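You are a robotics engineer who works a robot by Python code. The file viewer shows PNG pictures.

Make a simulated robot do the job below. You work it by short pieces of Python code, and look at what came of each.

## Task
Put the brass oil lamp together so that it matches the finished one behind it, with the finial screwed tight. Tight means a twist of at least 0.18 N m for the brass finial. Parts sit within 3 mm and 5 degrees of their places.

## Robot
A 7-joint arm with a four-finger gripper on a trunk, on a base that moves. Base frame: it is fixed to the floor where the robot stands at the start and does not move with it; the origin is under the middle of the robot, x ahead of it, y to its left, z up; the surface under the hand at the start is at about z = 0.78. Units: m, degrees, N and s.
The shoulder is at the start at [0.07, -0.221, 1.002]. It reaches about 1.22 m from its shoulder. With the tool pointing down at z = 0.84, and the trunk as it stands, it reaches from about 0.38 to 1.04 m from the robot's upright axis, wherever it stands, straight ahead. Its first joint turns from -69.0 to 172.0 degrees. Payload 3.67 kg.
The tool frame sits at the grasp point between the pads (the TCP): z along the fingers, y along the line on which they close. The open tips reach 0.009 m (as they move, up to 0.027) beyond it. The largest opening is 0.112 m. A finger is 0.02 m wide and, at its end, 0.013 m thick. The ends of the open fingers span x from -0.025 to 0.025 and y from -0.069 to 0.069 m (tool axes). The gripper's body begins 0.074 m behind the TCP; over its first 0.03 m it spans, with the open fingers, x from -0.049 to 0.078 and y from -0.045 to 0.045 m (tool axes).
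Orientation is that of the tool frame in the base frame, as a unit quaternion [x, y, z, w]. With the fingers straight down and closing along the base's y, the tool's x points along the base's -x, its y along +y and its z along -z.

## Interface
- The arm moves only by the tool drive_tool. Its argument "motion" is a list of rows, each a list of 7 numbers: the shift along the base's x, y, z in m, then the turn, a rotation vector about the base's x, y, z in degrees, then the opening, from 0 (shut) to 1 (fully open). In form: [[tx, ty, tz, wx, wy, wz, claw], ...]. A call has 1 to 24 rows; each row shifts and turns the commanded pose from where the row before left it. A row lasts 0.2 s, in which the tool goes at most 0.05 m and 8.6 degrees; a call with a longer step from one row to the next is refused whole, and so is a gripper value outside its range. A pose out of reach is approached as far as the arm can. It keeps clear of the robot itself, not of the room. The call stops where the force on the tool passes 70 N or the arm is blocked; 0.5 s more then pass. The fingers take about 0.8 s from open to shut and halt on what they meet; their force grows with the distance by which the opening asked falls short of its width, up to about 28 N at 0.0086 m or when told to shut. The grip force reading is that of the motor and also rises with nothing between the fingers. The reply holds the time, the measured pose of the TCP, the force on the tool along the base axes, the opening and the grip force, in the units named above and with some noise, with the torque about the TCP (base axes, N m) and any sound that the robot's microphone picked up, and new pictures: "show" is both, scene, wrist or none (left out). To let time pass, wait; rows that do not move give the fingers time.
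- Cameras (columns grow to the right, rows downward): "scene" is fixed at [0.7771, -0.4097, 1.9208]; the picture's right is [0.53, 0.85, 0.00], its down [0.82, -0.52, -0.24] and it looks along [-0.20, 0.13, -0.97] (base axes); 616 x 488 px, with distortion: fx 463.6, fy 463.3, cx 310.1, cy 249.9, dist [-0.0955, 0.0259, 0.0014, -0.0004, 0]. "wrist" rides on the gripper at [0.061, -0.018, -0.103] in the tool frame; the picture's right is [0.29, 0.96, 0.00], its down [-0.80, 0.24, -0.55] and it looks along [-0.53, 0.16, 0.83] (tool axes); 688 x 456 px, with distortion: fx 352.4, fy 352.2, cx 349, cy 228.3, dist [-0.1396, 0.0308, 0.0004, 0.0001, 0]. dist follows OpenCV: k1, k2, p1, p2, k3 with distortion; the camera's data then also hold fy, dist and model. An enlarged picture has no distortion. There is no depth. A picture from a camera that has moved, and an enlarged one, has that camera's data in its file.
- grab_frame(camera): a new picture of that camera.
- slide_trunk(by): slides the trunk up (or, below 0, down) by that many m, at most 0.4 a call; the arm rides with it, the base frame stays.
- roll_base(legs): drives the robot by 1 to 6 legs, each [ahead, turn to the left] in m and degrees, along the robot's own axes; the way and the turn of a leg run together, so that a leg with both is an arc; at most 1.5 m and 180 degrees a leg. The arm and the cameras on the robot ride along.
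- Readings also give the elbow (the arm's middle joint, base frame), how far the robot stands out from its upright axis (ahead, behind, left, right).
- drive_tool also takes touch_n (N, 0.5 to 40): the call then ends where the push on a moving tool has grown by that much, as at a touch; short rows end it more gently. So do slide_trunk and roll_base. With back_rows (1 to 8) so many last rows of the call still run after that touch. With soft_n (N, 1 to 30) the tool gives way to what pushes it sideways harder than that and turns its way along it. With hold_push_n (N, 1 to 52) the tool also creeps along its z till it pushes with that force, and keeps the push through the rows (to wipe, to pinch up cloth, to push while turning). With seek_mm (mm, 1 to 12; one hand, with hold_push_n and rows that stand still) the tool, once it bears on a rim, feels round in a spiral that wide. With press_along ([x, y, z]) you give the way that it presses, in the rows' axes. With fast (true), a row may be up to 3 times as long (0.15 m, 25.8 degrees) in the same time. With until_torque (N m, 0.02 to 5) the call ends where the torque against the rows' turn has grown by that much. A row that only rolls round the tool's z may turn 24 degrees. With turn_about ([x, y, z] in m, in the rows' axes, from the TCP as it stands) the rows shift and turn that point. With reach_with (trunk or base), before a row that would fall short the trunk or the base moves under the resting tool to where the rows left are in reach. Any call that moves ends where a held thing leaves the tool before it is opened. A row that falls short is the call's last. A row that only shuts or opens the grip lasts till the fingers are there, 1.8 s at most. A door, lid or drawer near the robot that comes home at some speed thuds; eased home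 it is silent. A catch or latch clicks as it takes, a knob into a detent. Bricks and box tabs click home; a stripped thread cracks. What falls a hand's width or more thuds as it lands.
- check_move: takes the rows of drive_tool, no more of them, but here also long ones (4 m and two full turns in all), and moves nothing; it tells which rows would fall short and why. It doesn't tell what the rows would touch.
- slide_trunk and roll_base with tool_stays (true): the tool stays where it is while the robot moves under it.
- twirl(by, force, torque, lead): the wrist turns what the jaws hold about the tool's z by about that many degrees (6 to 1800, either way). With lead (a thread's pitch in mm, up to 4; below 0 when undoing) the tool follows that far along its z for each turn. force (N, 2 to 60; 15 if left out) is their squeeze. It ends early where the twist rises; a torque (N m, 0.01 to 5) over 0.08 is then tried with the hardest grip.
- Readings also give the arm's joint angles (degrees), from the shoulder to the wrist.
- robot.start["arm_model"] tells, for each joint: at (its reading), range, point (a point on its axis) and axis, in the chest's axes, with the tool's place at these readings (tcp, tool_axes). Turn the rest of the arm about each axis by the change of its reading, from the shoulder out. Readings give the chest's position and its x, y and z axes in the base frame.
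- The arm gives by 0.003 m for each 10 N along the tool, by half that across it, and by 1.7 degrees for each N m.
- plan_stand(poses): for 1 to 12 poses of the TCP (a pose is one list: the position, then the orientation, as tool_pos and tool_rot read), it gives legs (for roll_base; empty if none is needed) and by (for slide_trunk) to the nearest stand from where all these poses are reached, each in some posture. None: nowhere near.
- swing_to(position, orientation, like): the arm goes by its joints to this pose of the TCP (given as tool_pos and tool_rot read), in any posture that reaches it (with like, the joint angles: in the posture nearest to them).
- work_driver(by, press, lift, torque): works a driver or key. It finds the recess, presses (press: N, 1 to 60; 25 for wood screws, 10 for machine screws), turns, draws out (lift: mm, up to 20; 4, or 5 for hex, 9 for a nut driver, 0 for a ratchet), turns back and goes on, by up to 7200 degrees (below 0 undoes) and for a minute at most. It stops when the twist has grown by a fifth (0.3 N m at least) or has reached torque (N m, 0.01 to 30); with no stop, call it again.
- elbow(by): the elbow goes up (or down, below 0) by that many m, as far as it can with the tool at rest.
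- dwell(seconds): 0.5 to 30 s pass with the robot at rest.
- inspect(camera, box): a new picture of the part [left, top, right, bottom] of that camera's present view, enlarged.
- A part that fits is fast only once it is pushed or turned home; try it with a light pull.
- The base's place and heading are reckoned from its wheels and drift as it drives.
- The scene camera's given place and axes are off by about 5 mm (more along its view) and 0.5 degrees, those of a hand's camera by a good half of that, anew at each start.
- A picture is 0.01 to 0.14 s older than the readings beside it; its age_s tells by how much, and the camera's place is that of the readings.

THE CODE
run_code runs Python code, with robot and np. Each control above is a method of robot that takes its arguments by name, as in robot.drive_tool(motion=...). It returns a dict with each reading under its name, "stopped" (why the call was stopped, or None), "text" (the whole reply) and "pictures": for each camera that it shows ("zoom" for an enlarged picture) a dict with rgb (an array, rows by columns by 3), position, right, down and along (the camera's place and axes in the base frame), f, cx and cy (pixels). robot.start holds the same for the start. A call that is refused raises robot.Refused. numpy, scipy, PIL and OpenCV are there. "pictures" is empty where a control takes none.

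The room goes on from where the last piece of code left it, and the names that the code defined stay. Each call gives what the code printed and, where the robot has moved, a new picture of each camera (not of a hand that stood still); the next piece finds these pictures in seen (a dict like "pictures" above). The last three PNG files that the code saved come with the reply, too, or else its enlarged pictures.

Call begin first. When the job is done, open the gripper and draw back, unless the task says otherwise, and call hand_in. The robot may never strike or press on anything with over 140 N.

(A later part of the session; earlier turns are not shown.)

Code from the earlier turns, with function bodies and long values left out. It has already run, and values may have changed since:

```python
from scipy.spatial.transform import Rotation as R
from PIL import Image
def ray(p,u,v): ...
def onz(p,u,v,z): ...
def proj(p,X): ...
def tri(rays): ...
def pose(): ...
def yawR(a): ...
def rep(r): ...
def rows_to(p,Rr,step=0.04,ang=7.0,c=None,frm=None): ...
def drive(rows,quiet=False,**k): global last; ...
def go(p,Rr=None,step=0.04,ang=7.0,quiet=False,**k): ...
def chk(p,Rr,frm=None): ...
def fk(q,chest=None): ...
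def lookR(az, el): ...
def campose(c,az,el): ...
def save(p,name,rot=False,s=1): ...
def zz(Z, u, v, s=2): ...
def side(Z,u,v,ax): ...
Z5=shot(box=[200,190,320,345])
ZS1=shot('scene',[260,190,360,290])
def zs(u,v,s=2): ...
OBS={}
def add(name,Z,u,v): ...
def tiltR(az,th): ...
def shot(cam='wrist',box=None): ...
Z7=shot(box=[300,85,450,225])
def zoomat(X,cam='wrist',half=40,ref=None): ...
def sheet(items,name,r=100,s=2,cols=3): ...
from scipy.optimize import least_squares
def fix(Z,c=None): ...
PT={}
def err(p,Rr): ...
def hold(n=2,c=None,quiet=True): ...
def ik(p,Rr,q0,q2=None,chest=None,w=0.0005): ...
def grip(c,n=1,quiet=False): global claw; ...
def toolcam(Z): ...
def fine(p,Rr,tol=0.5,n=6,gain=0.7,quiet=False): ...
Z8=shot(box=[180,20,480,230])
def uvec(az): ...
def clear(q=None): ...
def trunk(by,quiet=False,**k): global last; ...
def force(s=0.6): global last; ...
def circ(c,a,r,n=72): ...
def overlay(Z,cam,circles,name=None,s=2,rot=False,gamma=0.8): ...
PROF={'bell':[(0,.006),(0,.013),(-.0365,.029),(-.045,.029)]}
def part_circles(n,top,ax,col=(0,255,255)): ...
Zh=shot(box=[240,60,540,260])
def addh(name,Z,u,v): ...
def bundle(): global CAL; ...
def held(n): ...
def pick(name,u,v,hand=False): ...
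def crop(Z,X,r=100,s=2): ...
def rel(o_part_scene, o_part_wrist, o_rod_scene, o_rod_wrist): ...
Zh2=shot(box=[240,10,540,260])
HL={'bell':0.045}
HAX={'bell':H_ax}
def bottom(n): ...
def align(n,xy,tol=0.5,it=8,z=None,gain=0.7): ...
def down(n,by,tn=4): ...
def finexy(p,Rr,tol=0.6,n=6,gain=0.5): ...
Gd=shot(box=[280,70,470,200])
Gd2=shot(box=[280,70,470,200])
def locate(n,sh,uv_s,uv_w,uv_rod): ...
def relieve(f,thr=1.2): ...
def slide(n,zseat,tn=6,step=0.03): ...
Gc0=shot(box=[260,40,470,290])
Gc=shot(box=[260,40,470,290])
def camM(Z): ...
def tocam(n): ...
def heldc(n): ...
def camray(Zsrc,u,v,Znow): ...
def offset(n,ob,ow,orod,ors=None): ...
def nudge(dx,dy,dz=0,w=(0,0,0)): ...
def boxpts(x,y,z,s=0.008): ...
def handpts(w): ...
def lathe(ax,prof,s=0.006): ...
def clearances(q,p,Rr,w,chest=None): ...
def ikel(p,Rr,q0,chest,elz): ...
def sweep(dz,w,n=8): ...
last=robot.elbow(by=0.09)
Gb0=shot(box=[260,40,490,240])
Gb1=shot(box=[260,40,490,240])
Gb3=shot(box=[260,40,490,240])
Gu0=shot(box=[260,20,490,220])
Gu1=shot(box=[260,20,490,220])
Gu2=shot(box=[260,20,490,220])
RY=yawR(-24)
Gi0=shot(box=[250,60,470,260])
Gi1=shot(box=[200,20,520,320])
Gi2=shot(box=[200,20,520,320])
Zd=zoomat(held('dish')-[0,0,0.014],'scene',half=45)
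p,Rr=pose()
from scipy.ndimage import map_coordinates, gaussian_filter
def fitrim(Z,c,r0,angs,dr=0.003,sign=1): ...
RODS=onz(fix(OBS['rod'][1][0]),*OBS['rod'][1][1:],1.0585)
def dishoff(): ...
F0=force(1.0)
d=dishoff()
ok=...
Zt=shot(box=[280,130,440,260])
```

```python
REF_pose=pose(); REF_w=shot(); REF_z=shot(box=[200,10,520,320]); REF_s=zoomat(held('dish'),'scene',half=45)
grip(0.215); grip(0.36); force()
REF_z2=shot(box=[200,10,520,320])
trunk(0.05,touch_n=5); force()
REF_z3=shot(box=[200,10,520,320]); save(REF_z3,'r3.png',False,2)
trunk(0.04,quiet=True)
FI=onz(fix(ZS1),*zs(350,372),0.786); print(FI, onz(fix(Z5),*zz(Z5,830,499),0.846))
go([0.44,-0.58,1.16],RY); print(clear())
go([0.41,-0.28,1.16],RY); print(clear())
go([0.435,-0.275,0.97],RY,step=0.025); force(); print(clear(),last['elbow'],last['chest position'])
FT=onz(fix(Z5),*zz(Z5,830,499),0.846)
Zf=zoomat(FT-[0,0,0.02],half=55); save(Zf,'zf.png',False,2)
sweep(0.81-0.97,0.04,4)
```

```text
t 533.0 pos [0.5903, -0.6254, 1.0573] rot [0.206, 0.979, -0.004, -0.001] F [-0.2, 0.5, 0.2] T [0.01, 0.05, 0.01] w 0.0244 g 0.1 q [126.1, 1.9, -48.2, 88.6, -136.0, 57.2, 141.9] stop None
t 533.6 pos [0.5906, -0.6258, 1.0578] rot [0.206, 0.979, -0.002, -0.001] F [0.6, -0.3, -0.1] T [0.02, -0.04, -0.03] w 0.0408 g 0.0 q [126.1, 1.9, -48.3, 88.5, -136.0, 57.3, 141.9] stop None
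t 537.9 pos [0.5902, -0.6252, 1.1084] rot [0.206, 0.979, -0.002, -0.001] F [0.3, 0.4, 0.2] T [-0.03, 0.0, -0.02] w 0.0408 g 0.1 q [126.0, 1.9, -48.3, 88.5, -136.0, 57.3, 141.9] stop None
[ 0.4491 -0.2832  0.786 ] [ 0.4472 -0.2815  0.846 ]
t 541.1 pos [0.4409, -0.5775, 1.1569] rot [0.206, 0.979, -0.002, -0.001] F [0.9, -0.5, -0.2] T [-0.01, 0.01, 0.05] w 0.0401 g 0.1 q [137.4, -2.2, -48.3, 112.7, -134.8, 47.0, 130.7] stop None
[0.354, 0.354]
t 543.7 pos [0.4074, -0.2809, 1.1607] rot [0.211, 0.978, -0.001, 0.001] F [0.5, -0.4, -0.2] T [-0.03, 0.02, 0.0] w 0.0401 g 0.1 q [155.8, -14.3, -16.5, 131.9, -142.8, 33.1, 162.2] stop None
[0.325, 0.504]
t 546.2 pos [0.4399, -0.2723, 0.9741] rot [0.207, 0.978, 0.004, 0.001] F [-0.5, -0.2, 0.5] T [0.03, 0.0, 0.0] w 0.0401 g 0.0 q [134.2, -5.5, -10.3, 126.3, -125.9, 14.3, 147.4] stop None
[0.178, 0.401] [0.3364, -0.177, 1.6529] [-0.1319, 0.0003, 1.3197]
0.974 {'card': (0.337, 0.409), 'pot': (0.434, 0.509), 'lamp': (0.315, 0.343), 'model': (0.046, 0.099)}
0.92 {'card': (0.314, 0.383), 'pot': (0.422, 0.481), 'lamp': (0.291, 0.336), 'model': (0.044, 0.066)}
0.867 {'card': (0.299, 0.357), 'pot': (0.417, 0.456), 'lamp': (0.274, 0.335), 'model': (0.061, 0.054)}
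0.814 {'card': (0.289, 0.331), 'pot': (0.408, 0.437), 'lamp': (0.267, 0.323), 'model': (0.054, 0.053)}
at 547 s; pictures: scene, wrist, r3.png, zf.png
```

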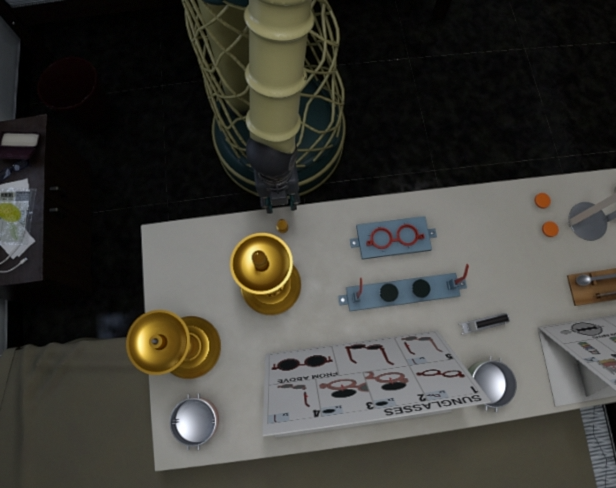

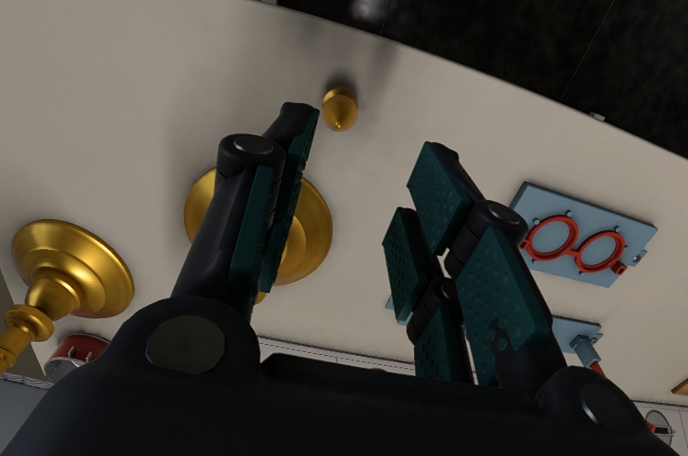

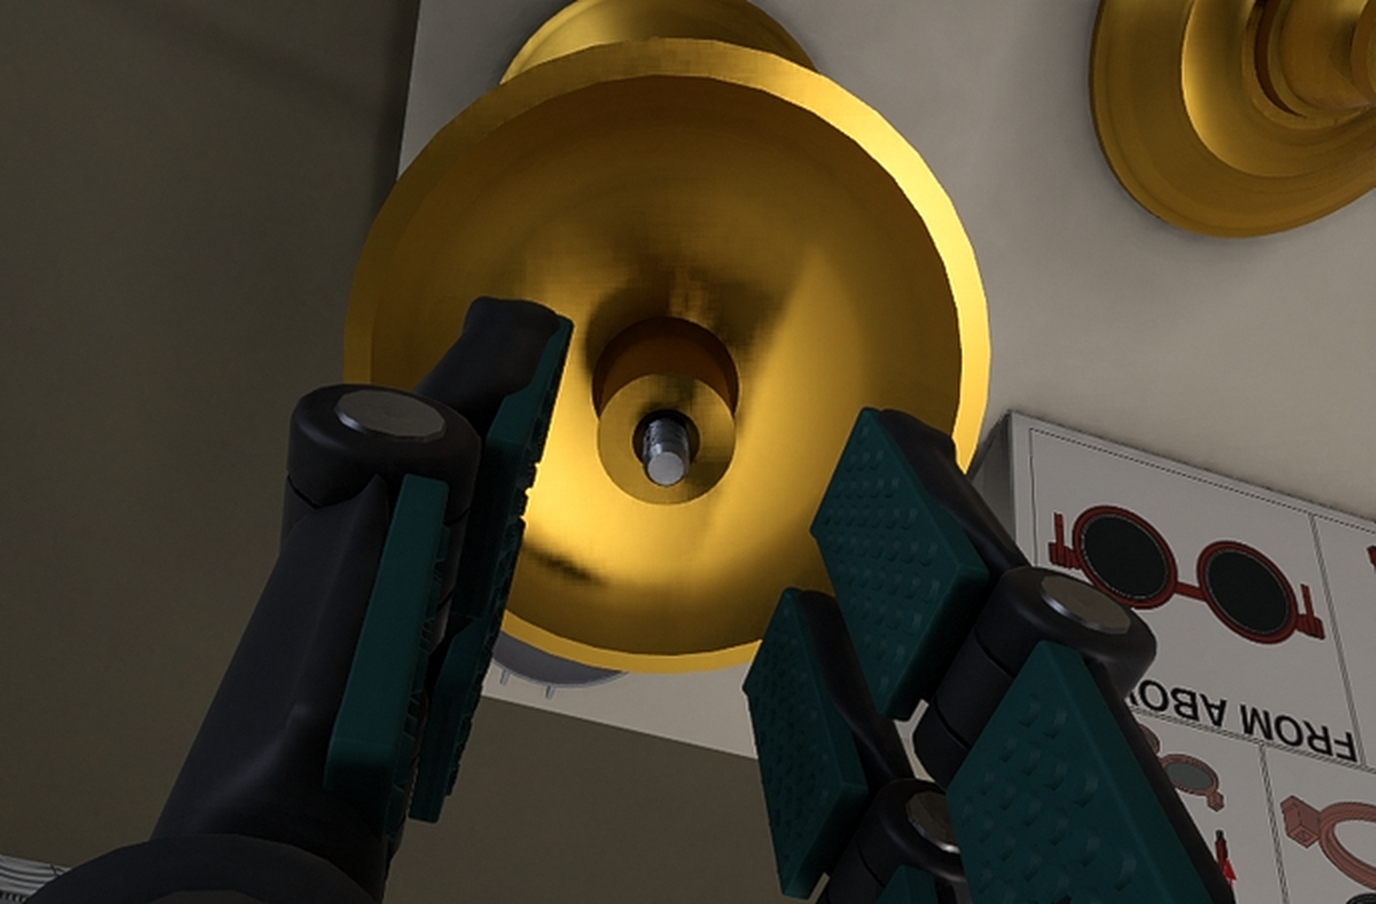

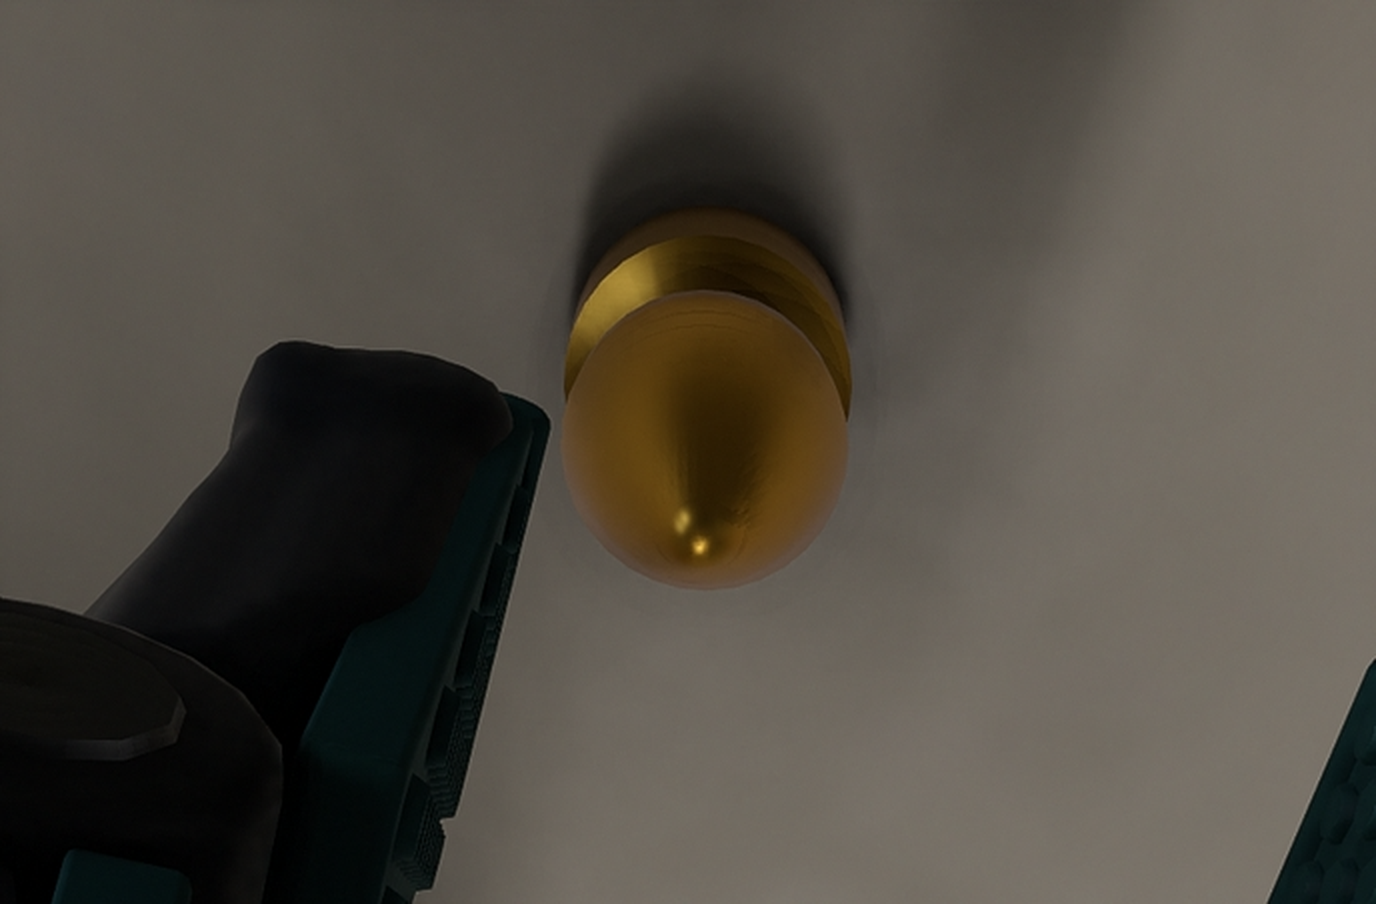

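```python
a=onz(fix(Zf),*zs(706,440),0.815); b=onz(fix(ZS1),*zs(344.5,333),0.815); print(a,b)
FI=0.5*(a+b)
tg=np.array([FI[0],FI[1],0.90])
go(tg,RY,step=0.015); force(); e,w=err(tg,RY); print(e,w)
nudge(e[0]/1000*0.7,e[1]/1000*0.7,0,0.7*w); force(); print(err(tg,RY))
sweep(-0.09,0.04,3)
trunk(0.85-pose()[0][2],touch_n=4); force()
Gf0=shot(box=[250,80,470,280])
PROF['fin']=[(-.031,.0135),(-.0513,.0145),(-.066,.0145),(0,.001)]
FT=np.array([FI[0],FI[1],0.846])
overlay(Gf0,fix(Gf0),part_circles('fin',FT,np.array([0,0,1.])),'o2.png')
```

```text
[ 0.4467 -0.282   0.815 ] [ 0.4477 -0.2823  0.815 ]
t 548.9 pos [0.4464, -0.2842, 0.8983] rot [0.207, 0.978, -0.001, -0.001] F [-0.5, 0.3, -0.4] T [0.02, -0.02, -0.01] w 0.0401 g 0.1 q [125.6, 0.9, -7.3, 122.0, -126.4, 6.7, 145.5] stop None
[0.7002 2.0374 1.9   ] [-0.0477 -0.2242 -0.0987]
(array([ 0.6002, -0.7626,  1.2   ]), array([-0.0477, -0.2242, -0.0987]))
0.899 {'card': (0.298, 0.363), 'pot': (0.409, 0.461), 'lamp': (0.273, 0.326), 'model': (0.035, 0.048)}
0.854 {'card': (0.287, 0.341), 'pot': (0.405, 0.442), 'lamp': (0.262, 0.324), 'model': (0.053, 0.043)}
0.809 {'card': (0.278, 0.319), 'pot': (0.397, 0.425), 'lamp': (0.256, 0.312), 'model': (0.043, 0.043)}
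t 554.3 pos [0.4465, -0.2814, 0.8493] rot [0.207, 0.978, 0.0, -0.002] F [0.8, -1.1, 0.3] T [-0.02, -0.01, 0.04] w 0.0401 g 0.1 q [125.5, 1.0, -7.0, 121.9, -127.8, 6.4, 147.1] stop None
at 555 s; pictures: scene, wrist, o2.png
```

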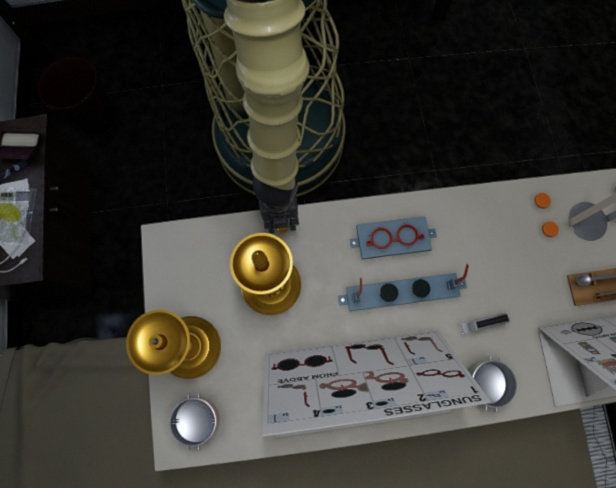

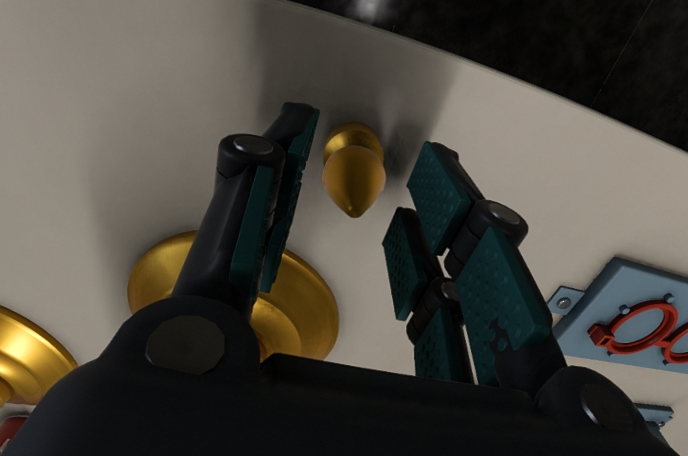

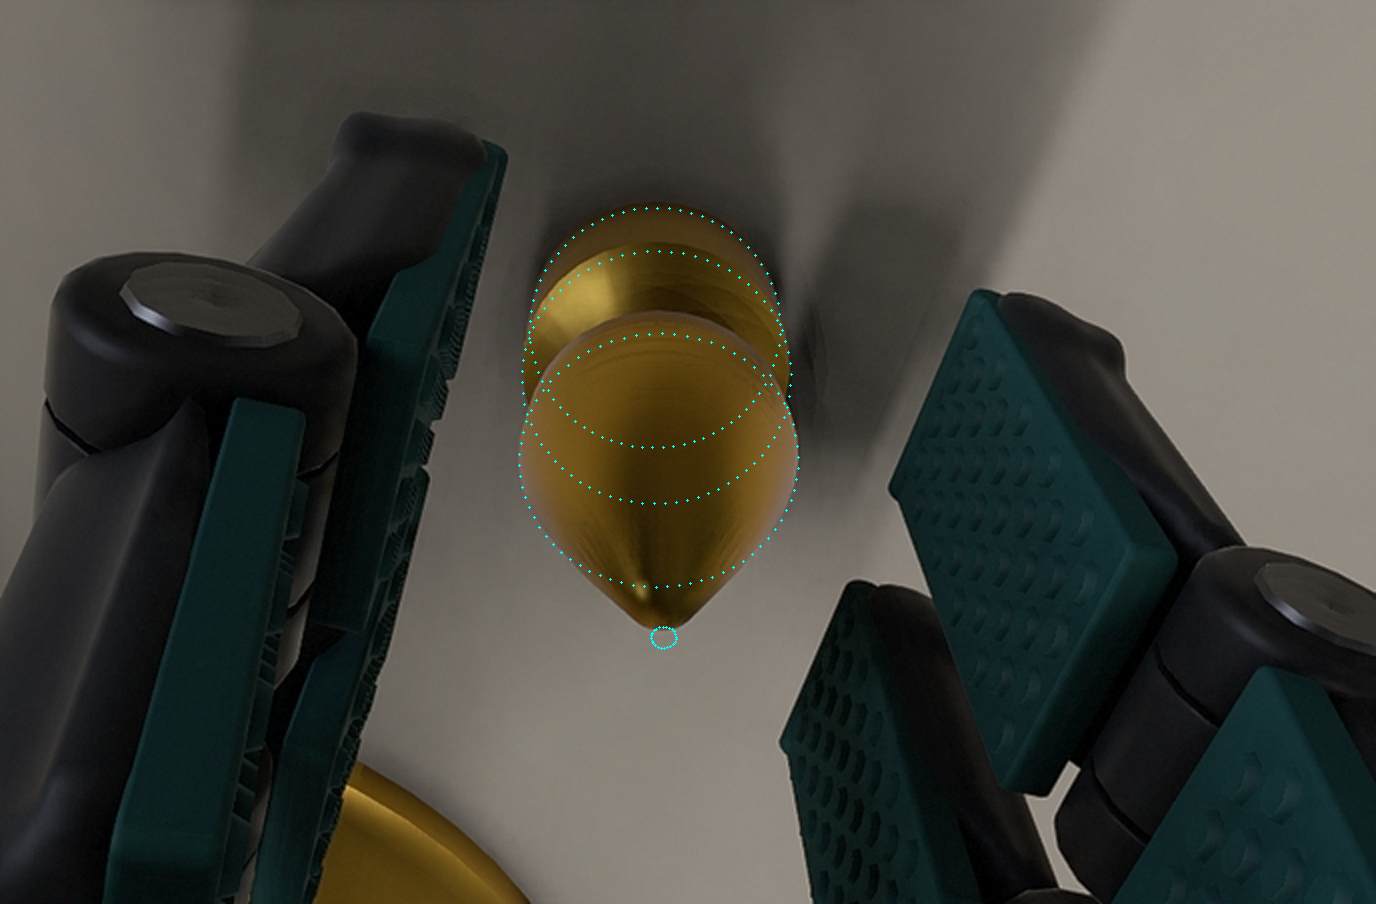

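```python
trunk(0.8095-pose()[0][2],touch_n=3); print(force(),pose()[0])
Gf1=shot(box=[250,100,470,330])
grip(0.275); grip(0.225); grip(0.11,2); print(force())
G_pose=pose(); Gf2=shot(box=[250,100,470,330])
trunk(0.05); print(force())
Gf3=shot(box=[250,100,470,330])
HAX['fin']=G_pose[1].inv().apply([0,0,1.]); PT['h_fin']=G_pose[1].inv().apply(FT-G_pose[0]); HL['fin']=0.066
print(PT['h_fin'],HAX['fin'])
PT['h_fin'][:2]=[0.0005,-0.0003]; HAX['fin']=np.array([0,0,-1.])
overlay(Gf3,toolcam(Gf3),part_circles('fin',PT['h_fin'],HAX['fin']),'o1.png')
Image.fromarray(np.hstack([g['rgb'][:,150:540] for g in (Gf1,Gf2,Gf3)])).save('o3.png')
```

```text
t 558.1 pos [0.4459, -0.2829, 0.8083] rot [0.207, 0.978, 0.0, -0.002] F [0.0, 0.0, 0.6] T [-0.01, -0.03, 0.02] w 0.0401 g 0.0 q [125.6, 1.0, -7.0, 122.0, -128.6, 6.4, 147.9] stop None
[-0.41 -0.17  0.34] [ 0.4459 -0.2828  0.8085]
t 559.4 pos [0.4456, -0.2827, 0.8086] rot [0.208, 0.978, -0.002, 0.002] F [-0.1, -0.2, 0.1] T [0.01, 0.0, 0.0] w 0.0314 g 0.0 q [125.8, 1.5, -6.6, 122.3, -128.5, 5.4, 147.6] stop None
t 560.0 pos [0.4458, -0.2829, 0.8084] rot [0.208, 0.978, -0.002, 0.002] F [0.2, -0.1, 0.5] T [0.01, 0.0, 0.0] w 0.0271 g 4.7 q [125.7, 1.4, -6.6, 122.2, -128.5, 5.4, 147.6] stop None
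t 560.8 pos [0.4458, -0.2824, 0.8086] rot [0.208, 0.978, -0.002, 0.002] F [-0.2, 0.2, 0.8] T [0.01, 0.03, 0.0] w 0.027 g 26.3 q [125.7, 1.3, -6.7, 122.2, -128.4, 5.6, 147.6] stop None
[-0.15  0.99  0.13]
t 562.6 pos [0.447, -0.2816, 0.8598] rot [0.208, 0.978, -0.002, 0.002] F [0.1, -0.3, -1.2] T [0.05, -0.01, -0.01] w 0.027 g 26.5 q [125.8, 0.8, -7.0, 122.2, -124.9, 6.1, 144.4] stop None
[ 0.14  0.08 -1.39]
[-0.0013  0.0008 -0.0374] [-0.0047 -0.0031 -1.    ]
at 563 s; pictures: scene, wrist, o1.png, o3.png
```

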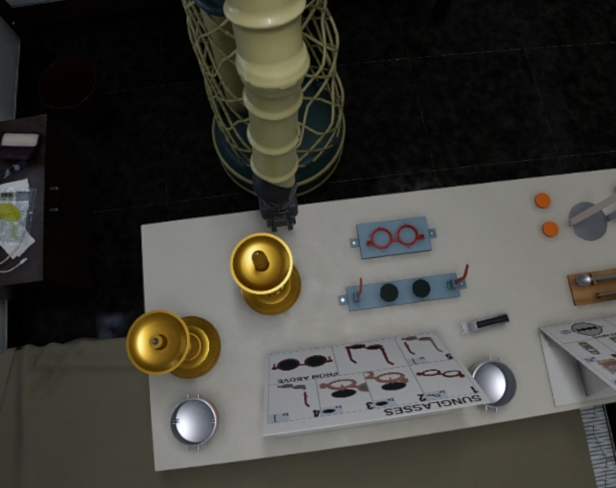

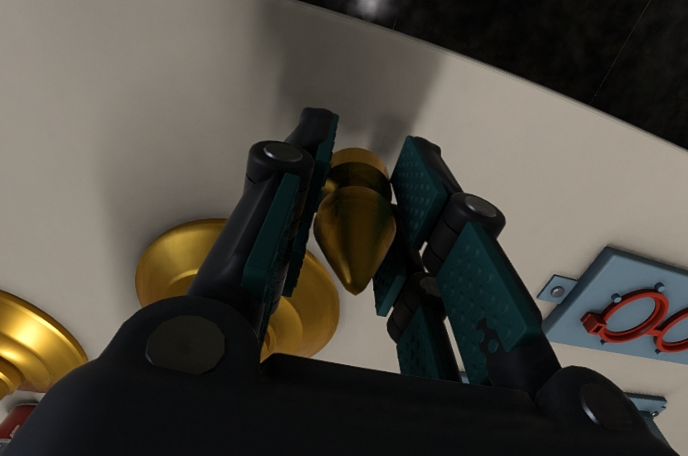

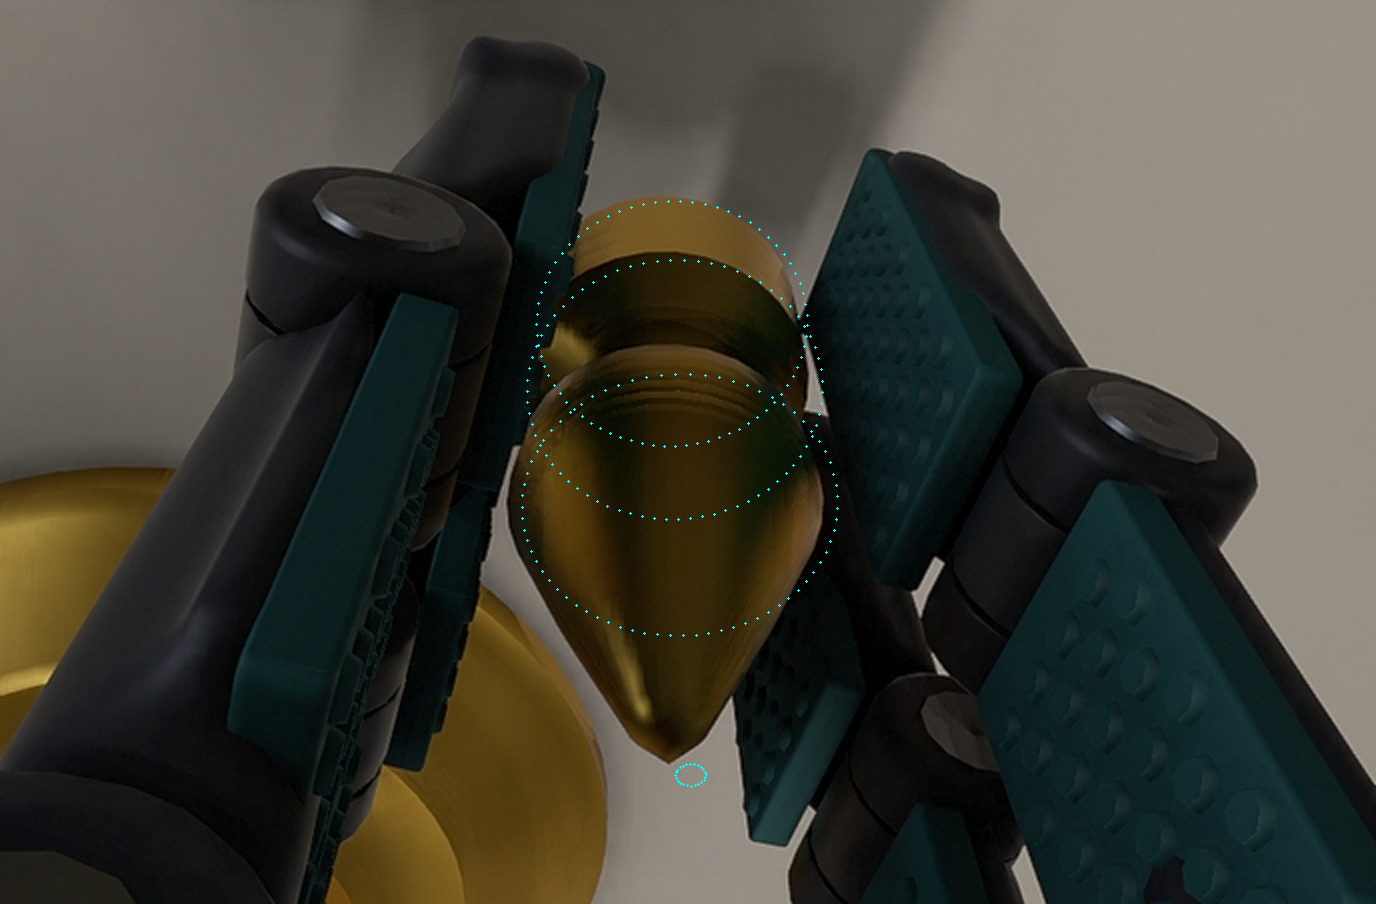

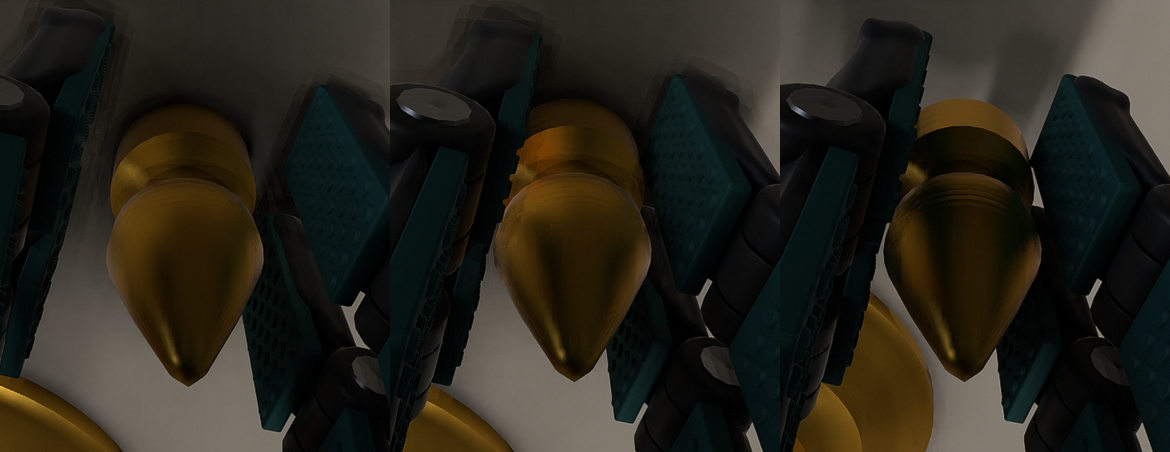

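```python
p,_=pose(); go([0.425,-0.265,0.92],RY,step=0.02)
go([0.41,-0.28,1.17],RY,step=0.03); print(clear())
RF=yawR(50)
go([0.44,-0.58,1.17],RY,step=0.03); print(clear())
go([0.589,-0.6257,1.16],RF,step=0.02,ang=6); print(clear())
go([0.589,-0.6257,1.11],RF,step=0.015); force(); print(clear(),last['elbow'],last['chest position'],bottom('fin'))
# mean camera in the tool frame
Ts=[toolcam(Z) for Z in (Gc0,Gc,Gd,Gd2,Zh,Zh2,Z7,Z8,Gb0,Gb1,Gb3,Gu0,Gu1,Gu2,Gi0,Gi1,Gi2,REF_z,REF_z2,REF_z3,Gf0,Gf1,Gf2,Gf3)]
TP=np.mean([T['position'] for T in Ts],0); TM=R.from_matrix([np.stack([T['right'],T['down'],T['along']],1) for T in Ts]).mean().as_matrix()
def ncam(Z):
    o={k:Z[k] for k in Z if k in('f','fy','cx','cy','dist')}; o.update(position=TP,right=TM[:,0],down=TM[:,1],along=TM[:,2]); return o
def rimtool(Z,c,name=None,r0=0.0558):
    T=ncam(Z); g=gaussian_filter(Z['rgb'][...,:2].astype(float).mean(2),0.7); c=np.array(c,float)
    for dr in (0.004,0.002):
        UV=[]
        for a in np.radians(np.r_[np.arange(-75,95,3),np.arange(168,190,3)]):
            rr=np.linspace(r0-dr,r0+dr,61); X=c+np.outer(rr,[np.cos(a),np.sin(a),0]); uv=proj(T,X)
            v=map_coordinates(g,[uv[:,1],uv[:,0]],order=1); gr=np.gradient(v); i=np.argmax(gr)
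            if 2<i<58 and gr[i]>0.15: UV.append(uv[i])
        rays=[ray(T,*uv) for uv in UV]; O=np.array([r[0] for r in rays]); Dd=np.array([r[1] for r in rays])
        def f(x):
            P=O+Dd*((x[2]-O[:,2])/Dd[:,2])[:,None]; return (np.linalg.norm(P[:,:2]-x[:2],axis=1)-r0)*1000
        s=least_squares(f,c,loss='cauchy',f_scale=0.15,x_scale=0.001); c=s.x
    if name: overlay(Z,T,[(c,[0,0,1],r0,(0,255,255))],name)
    return c,np.round(np.percentile(np.abs(s.fun),[50,90]),2),len(UV)
print(rimtool(REF_z,[0,0,0.024]),rimtool(REF_z2,[0,0,0.024]),rimtool(REF_z3,[0,0,0.074]))
Zq=shot(box=[200,10,520,320]); print(rimtool(Zq,[0,0,pose()[0][2]-1.034],'o1.png'))
```

```text
t 564.4 pos [0.4227, -0.2652, 0.92] rot [0.208, 0.978, 0.0, -0.002] F [1.2, -0.3, -1.1] T [0.0, -0.05, 0.01] w 0.027 g 26.2 q [133.2, -3.5, -7.9, 127.8, -126.2, 10.1, 147.8] stop None
t 566.6 pos [0.4112, -0.2801, 1.1706] rot [0.208, 0.978, 0.0, -0.002] F [-0.6, 0.1, -2.6] T [-0.04, -0.02, 0.02] w 0.027 g 27.2 q [160.5, -14.7, -16.9, 130.1, -148.7, 39.0, 167.0] stop None
[0.331, 0.508]
t 570.0 pos [0.4408, -0.5815, 1.1695] rot [0.211, 0.977, 0.0, 0.003] F [0.4, -0.4, -2.2] T [-0.01, -0.01, -0.04] w 0.027 g 26.8 q [142.3, -1.7, -48.5, 111.1, -141.4, 49.7, 136.0] stop None
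[0.367, 0.365]
t 573.6 pos [0.5876, -0.6252, 1.159] rot [-0.424, 0.905, 0.001, -0.002] F [-0.2, 0.1, -1.5] T [-0.04, -0.01, -0.03] w 0.027 g 26.1 q [130.6, 2.6, -47.4, 87.7, -141.5, 59.6, 71.1] stop None
[0.36, 0.322]
t 575.0 pos [0.5912, -0.6257, 1.1103] rot [-0.424, 0.906, -0.003, 0.0] F [0.0, 0.7, -1.5] T [-0.01, -0.03, -0.03] w 0.027 g 26.8 q [127.6, 3.3, -46.0, 88.6, -138.7, 55.6, 69.5] stop None
[0.322, 0.273] [0.3628, -0.2769, 1.576] [-0.1303, -0.0007, 1.2828] [ 0.5913 -0.6261  1.0818]
(array([ 0.0008, -0.0003,  0.0245]), array([0.06, 0.15]), 63) (array([ 0.0004, -0.0004,  0.0255]), array([0.06, 0.12]), 63) (array([-0.0002,  0.0002,  0.075 ]), array([0.06, 0.23]), 56)
(array([ 0.0021, -0.0003,  0.0758]), array([0.06, 0.65]), 55)
at 576 s; pictures: scene, wrist, o1.png
```

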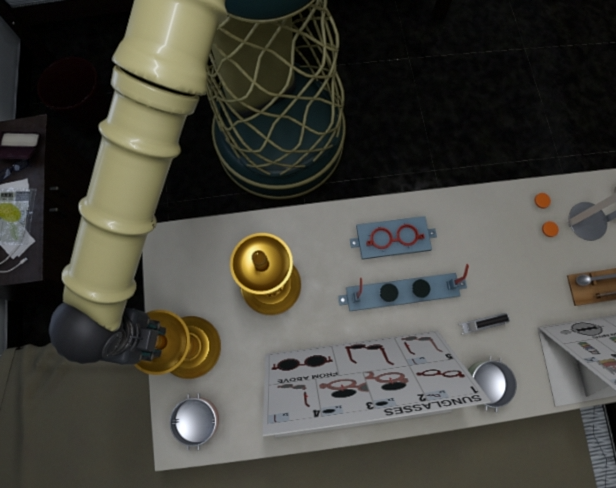

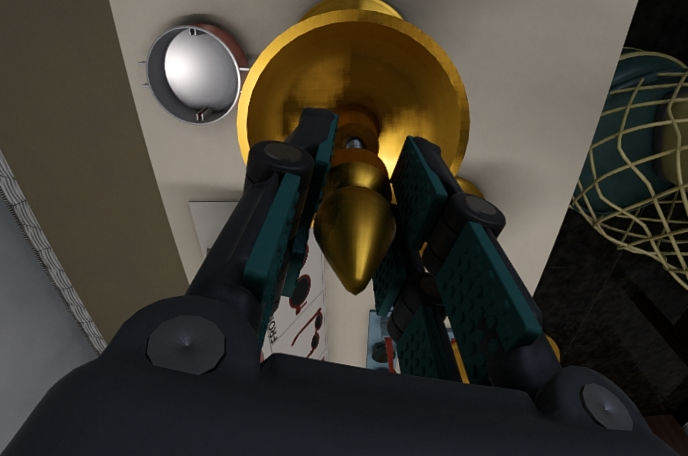

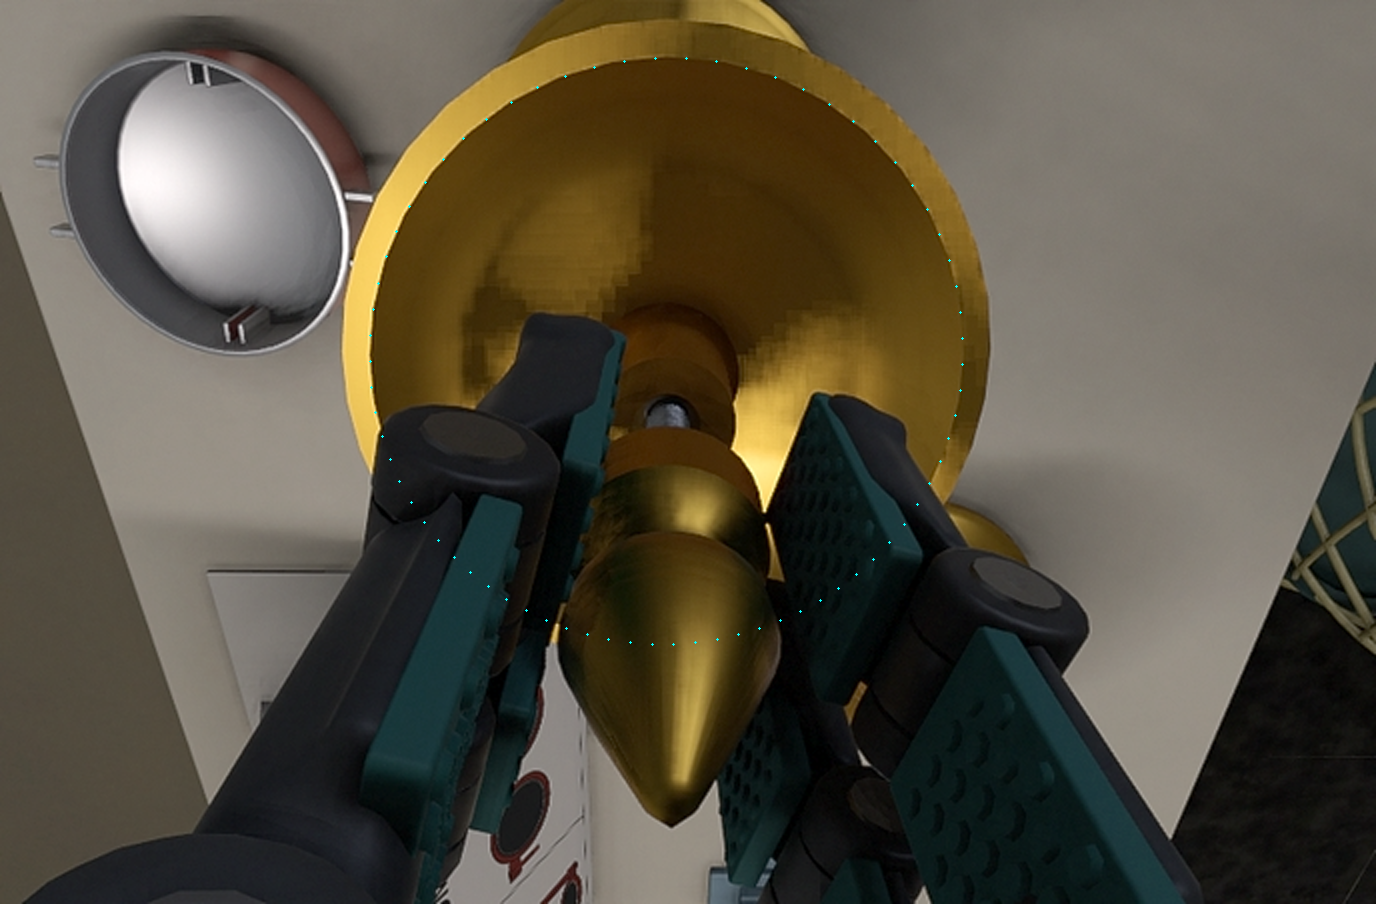

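```python
T=ncam(REF_z3); rt=onz(T,*zs(665.5,466),0.075-0.0245); hb=onz(T,*zs(666.5,438),0.075-0.0135); print(rt,hb)
rodoff=REF_z3['tool'][1].apply([rt[0]-hb[0],rt[1]-hb[1],0]); print('rod minus hub',rodoff*1000)
VAX=np.array([0.0008,-0.0003])
def finoff(name=None):
    Z=shot(box=[200,10,520,320]); c,q,n=rimtool(Z,[0,0,pose()[0][2]-1.034],name); Rr=pose()[1]
    d=Rr.apply([c[0]-VAX[0],c[1]-VAX[1],0])+0.6*rodoff
    print('rim',c,q,n,'off mm',d[:2]*1000,'tilt',np.degrees(Rr.apply([0,0,-1])[:2])); return d,c
trunk(-0.017,quiet=True); force()
for i in range(5):
    d,c=finoff()
    w=np.degrees(np.cross(pose()[1].apply([0,0,-1]),[0,0,1.]))
    if np.linalg.norm(d[:2])<0.0003: break
    nudge(0.8*d[0],0.8*d[1],0,w*0.6 if np.linalg.norm(w)>0.35 else (0,0,0)); force()
F0=force(1.0); print(F0,bottom('fin'))
```

```text
[-0.0004  0.      0.0505] [0.0003 0.0001 0.0615]
rod minus hub [ 0.6281 -0.3986 -0.0004]
rim [ 0.0021 -0.0007  0.0585] [0.05 0.13] 52 off mm [-0.1653 -1.5436] tilt [-0.1457  0.3113]
rim [ 0.0011 -0.0002  0.0591] [0.06 0.13] 52 off mm [ 0.0673 -0.3874] tilt [-0.1457  0.3113]
rim [0.0004 0.0003 0.0596] [0.07 0.5 ] 55 off mm [0.198  0.4182] tilt [-0.1457  0.3113]
rim [ 0.0006 -0.0004  0.0592] [0.06 0.39] 54 off mm [ 0.5805 -0.1523] tilt [-0.1457  0.3113]
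rim [ 0.0006 -0.0004  0.0592] [0.05 0.49] 54 off mm [ 0.5762 -0.1369] tilt [-0.1457  0.3113]
[ 0.12 -0.03 -1.32] [ 0.5908 -0.6256  1.0638]
at 585 s; pictures: scene, wrist, 707_zoom.png, 710_zoom.png, 713_zoom.png
```

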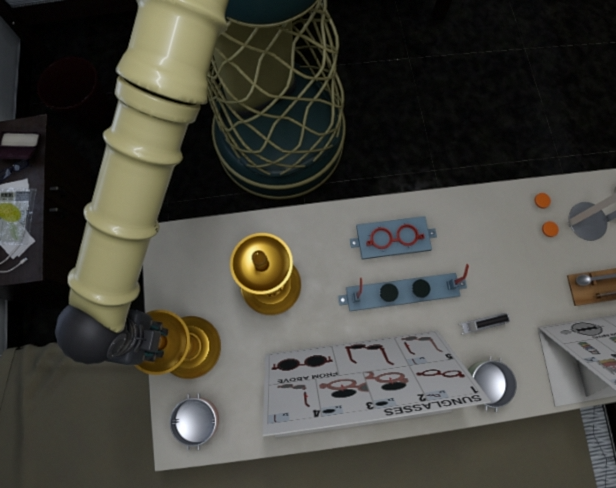

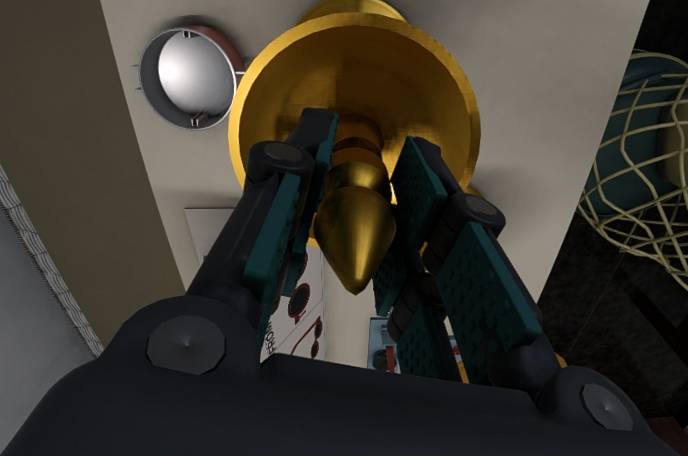

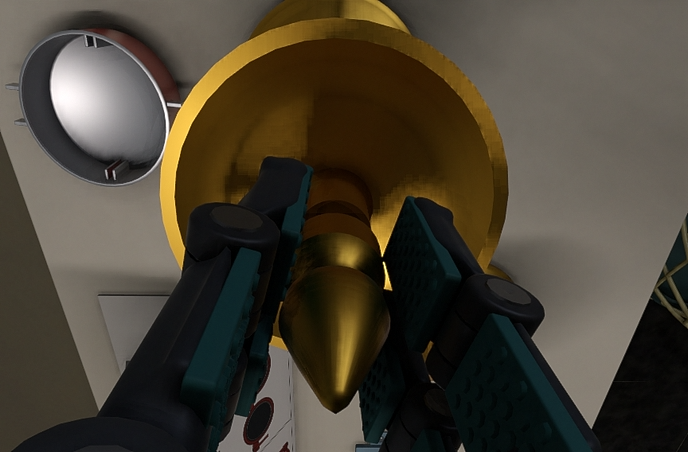

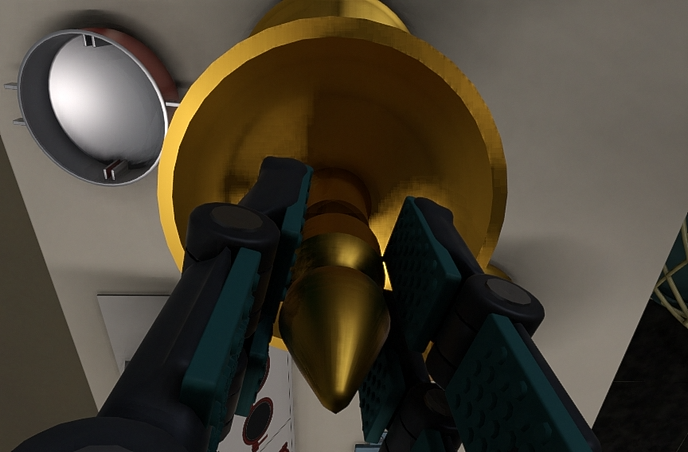

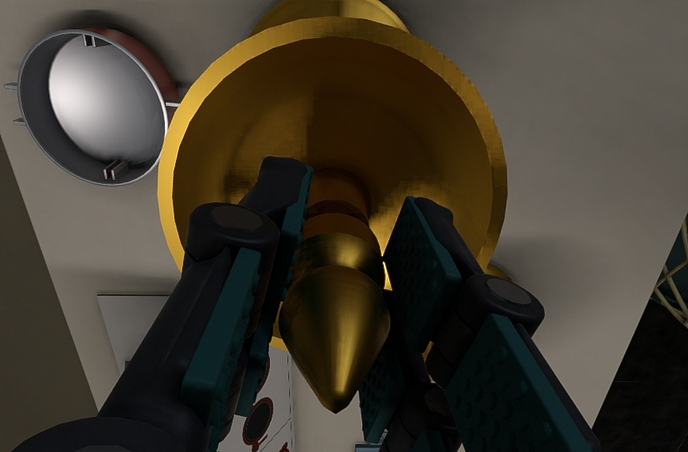

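```python
d,c=finoff()
trunk(-0.013,touch_n=3); f=force(1.0)-F0; print(f,bottom('fin'))
d,c=finoff()
Zt=shot(box=[280,100,440,260]); save(Zt,'zt.png',False,2)
Zs=zoomat(PT['rod'],'scene',half=40); save(Zs,'zs.png',False,2)
```

```text
rim [0.0013 0.0002 0.0587] [0.06 0.49] 54 off mm [-0.3107 -0.2751] tilt [-0.1457  0.3113]
t 585.8 pos [0.5904, -0.6263, 1.0894] rot [-0.424, 0.906, -0.003, 0.0] F [-0.1, 0.6, -1.4] T [-0.01, -0.02, 0.01] w 0.027 g 26.3 q [127.7, 3.6, -45.8, 88.4, -139.2, 55.6, 69.8] stop the force on the tool changed by as much as was asked; the commanded pose is now the measured one
[-0.32  0.13 -0.13] [ 0.5903 -0.6269  1.0609]
rim [0.0012 0.001  0.0564] [0.05 0.17] 53 off mm [-0.8257  0.2746] tilt [-0.1457  0.3113]
at 587 s; pictures: scene, wrist, zt.png, zs.png
```

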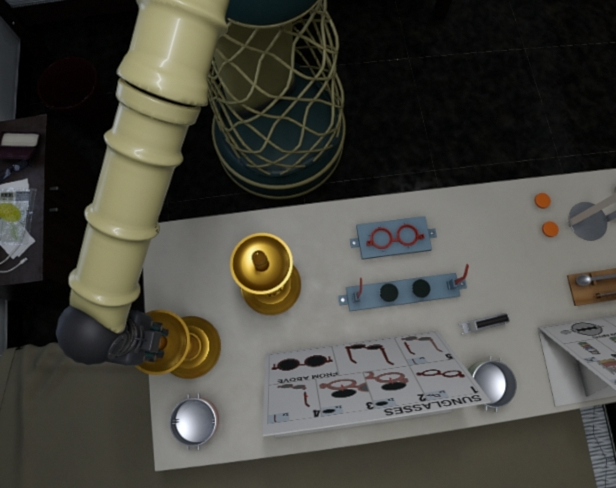

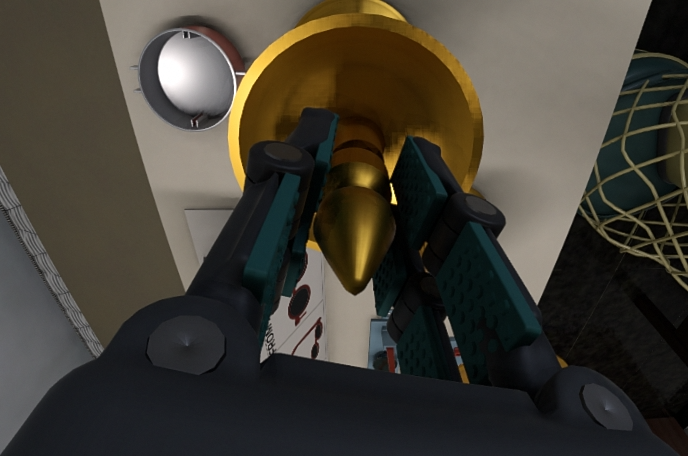

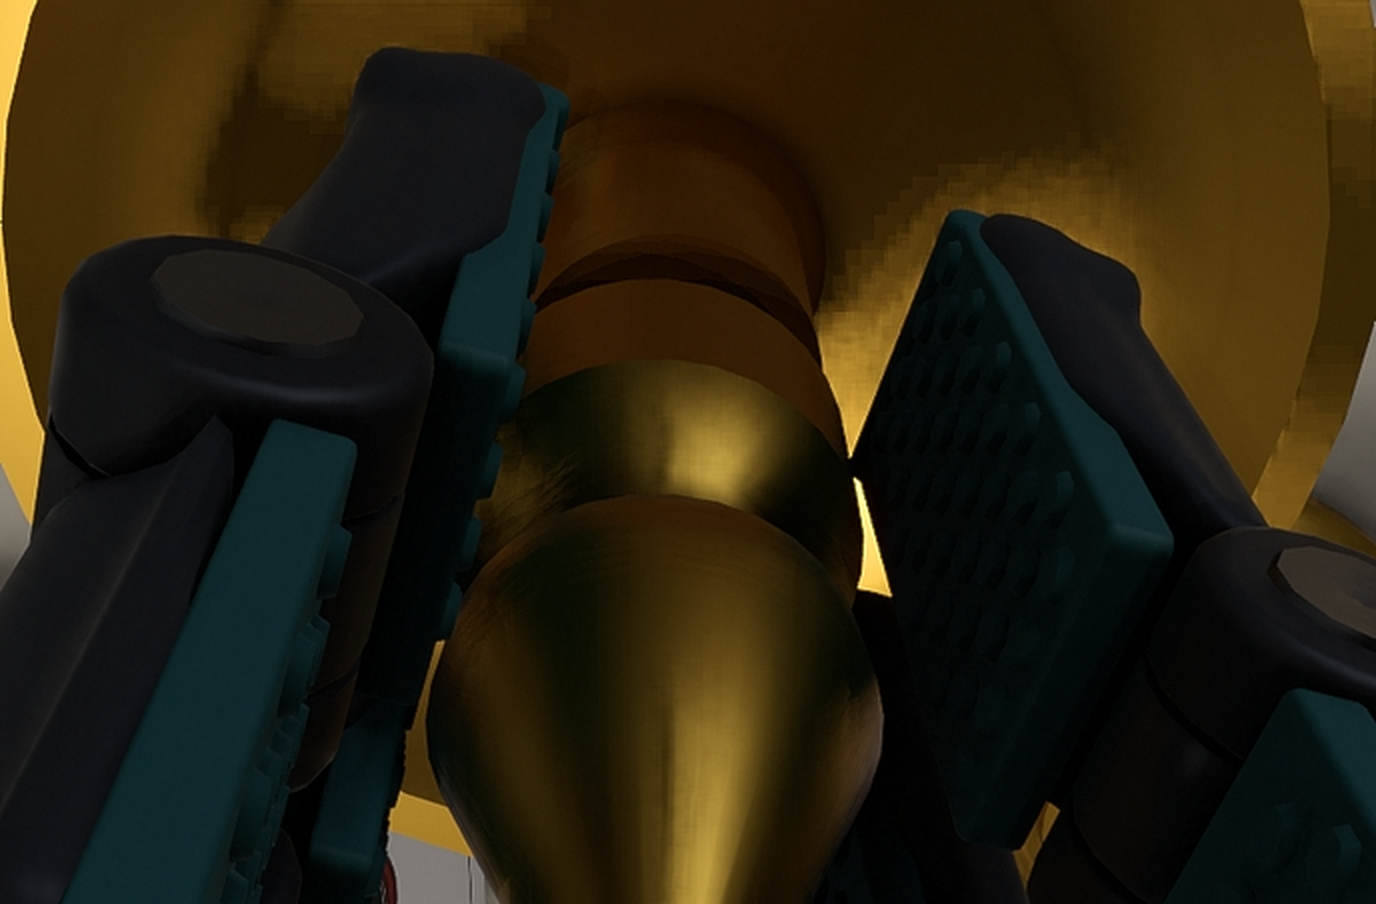

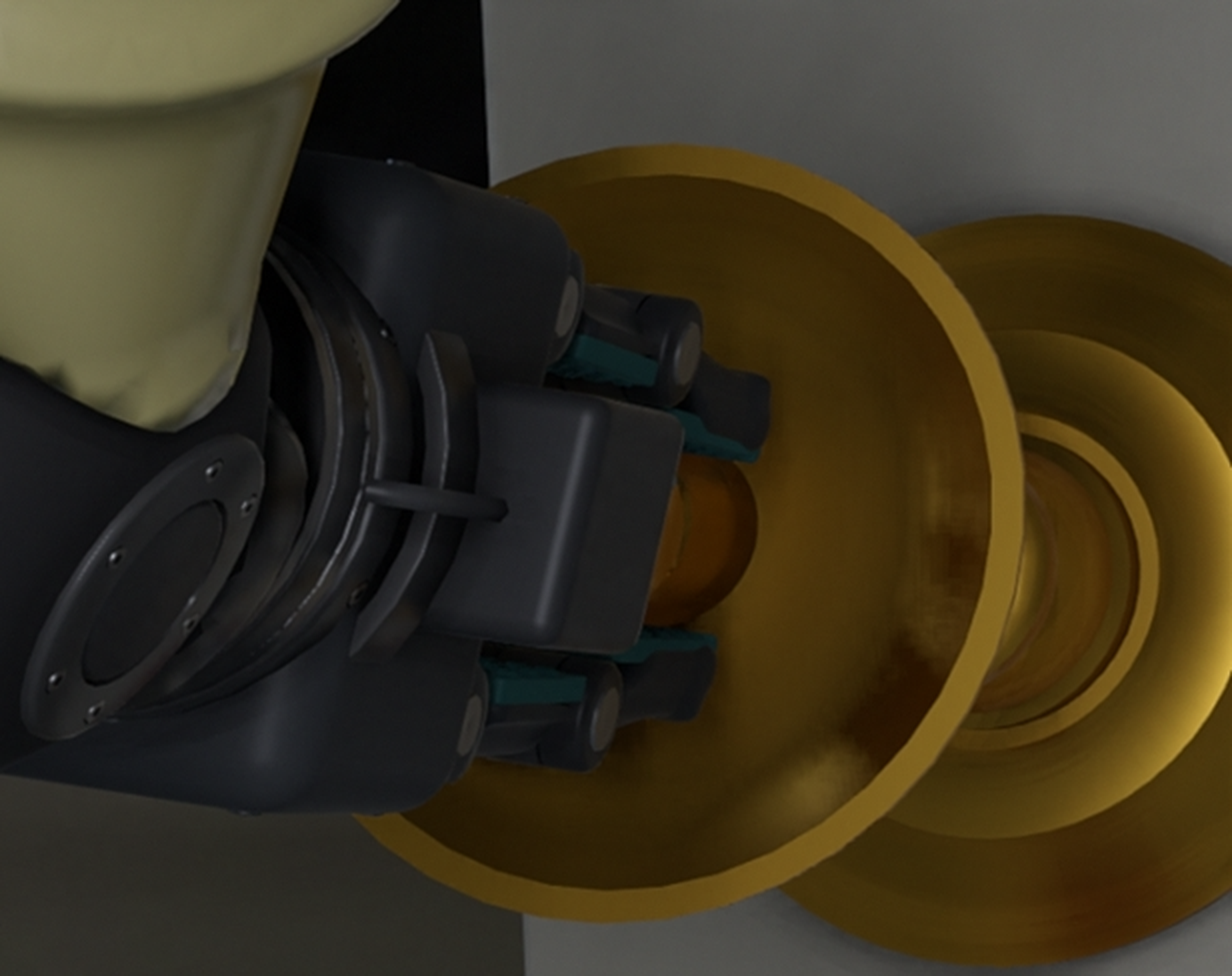

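```python
nudge(0.6*d[0],0.6*d[1]); force(); d,c=finoff()
for i in range(4):
    trunk(-0.004,touch_n=4.5,quiet=True); st=last['stopped']; f=force(1.0)-F0; print(f,bottom('fin'),st, [l for l in last['text'].split('\n') if 'sound' in l])
    d,c=finoff()
    if st or f[2]>1: break
```

```text
rim [ 0.0013 -0.0003  0.0559] [0.07 0.21] 54 off mm [ 0.078  -0.5791] tilt [-0.1457  0.3113]
[-1.07 -1.43 -0.01] [ 0.5885 -0.6259  1.0573] None []
rim [ 0.0005 -0.0004  0.052 ] [0.04 0.27] 55 off mm [ 0.6412 -0.0453] tilt [-0.1457  0.3113]
[-3.71 -0.77  0.43] [ 0.589  -0.6263  1.0514] the force on the tool changed by as much as was asked; the commanded pose is now the measured one []
rim [-0.0002 -0.0005  0.0483] [0.06 0.24] 58 off mm [1.1427 0.3698] tilt [-0.0419  0.3598]
at 592 s; pictures: scene, wrist, 728_zoom.png, 731_zoom.png, 734_zoom.png
```

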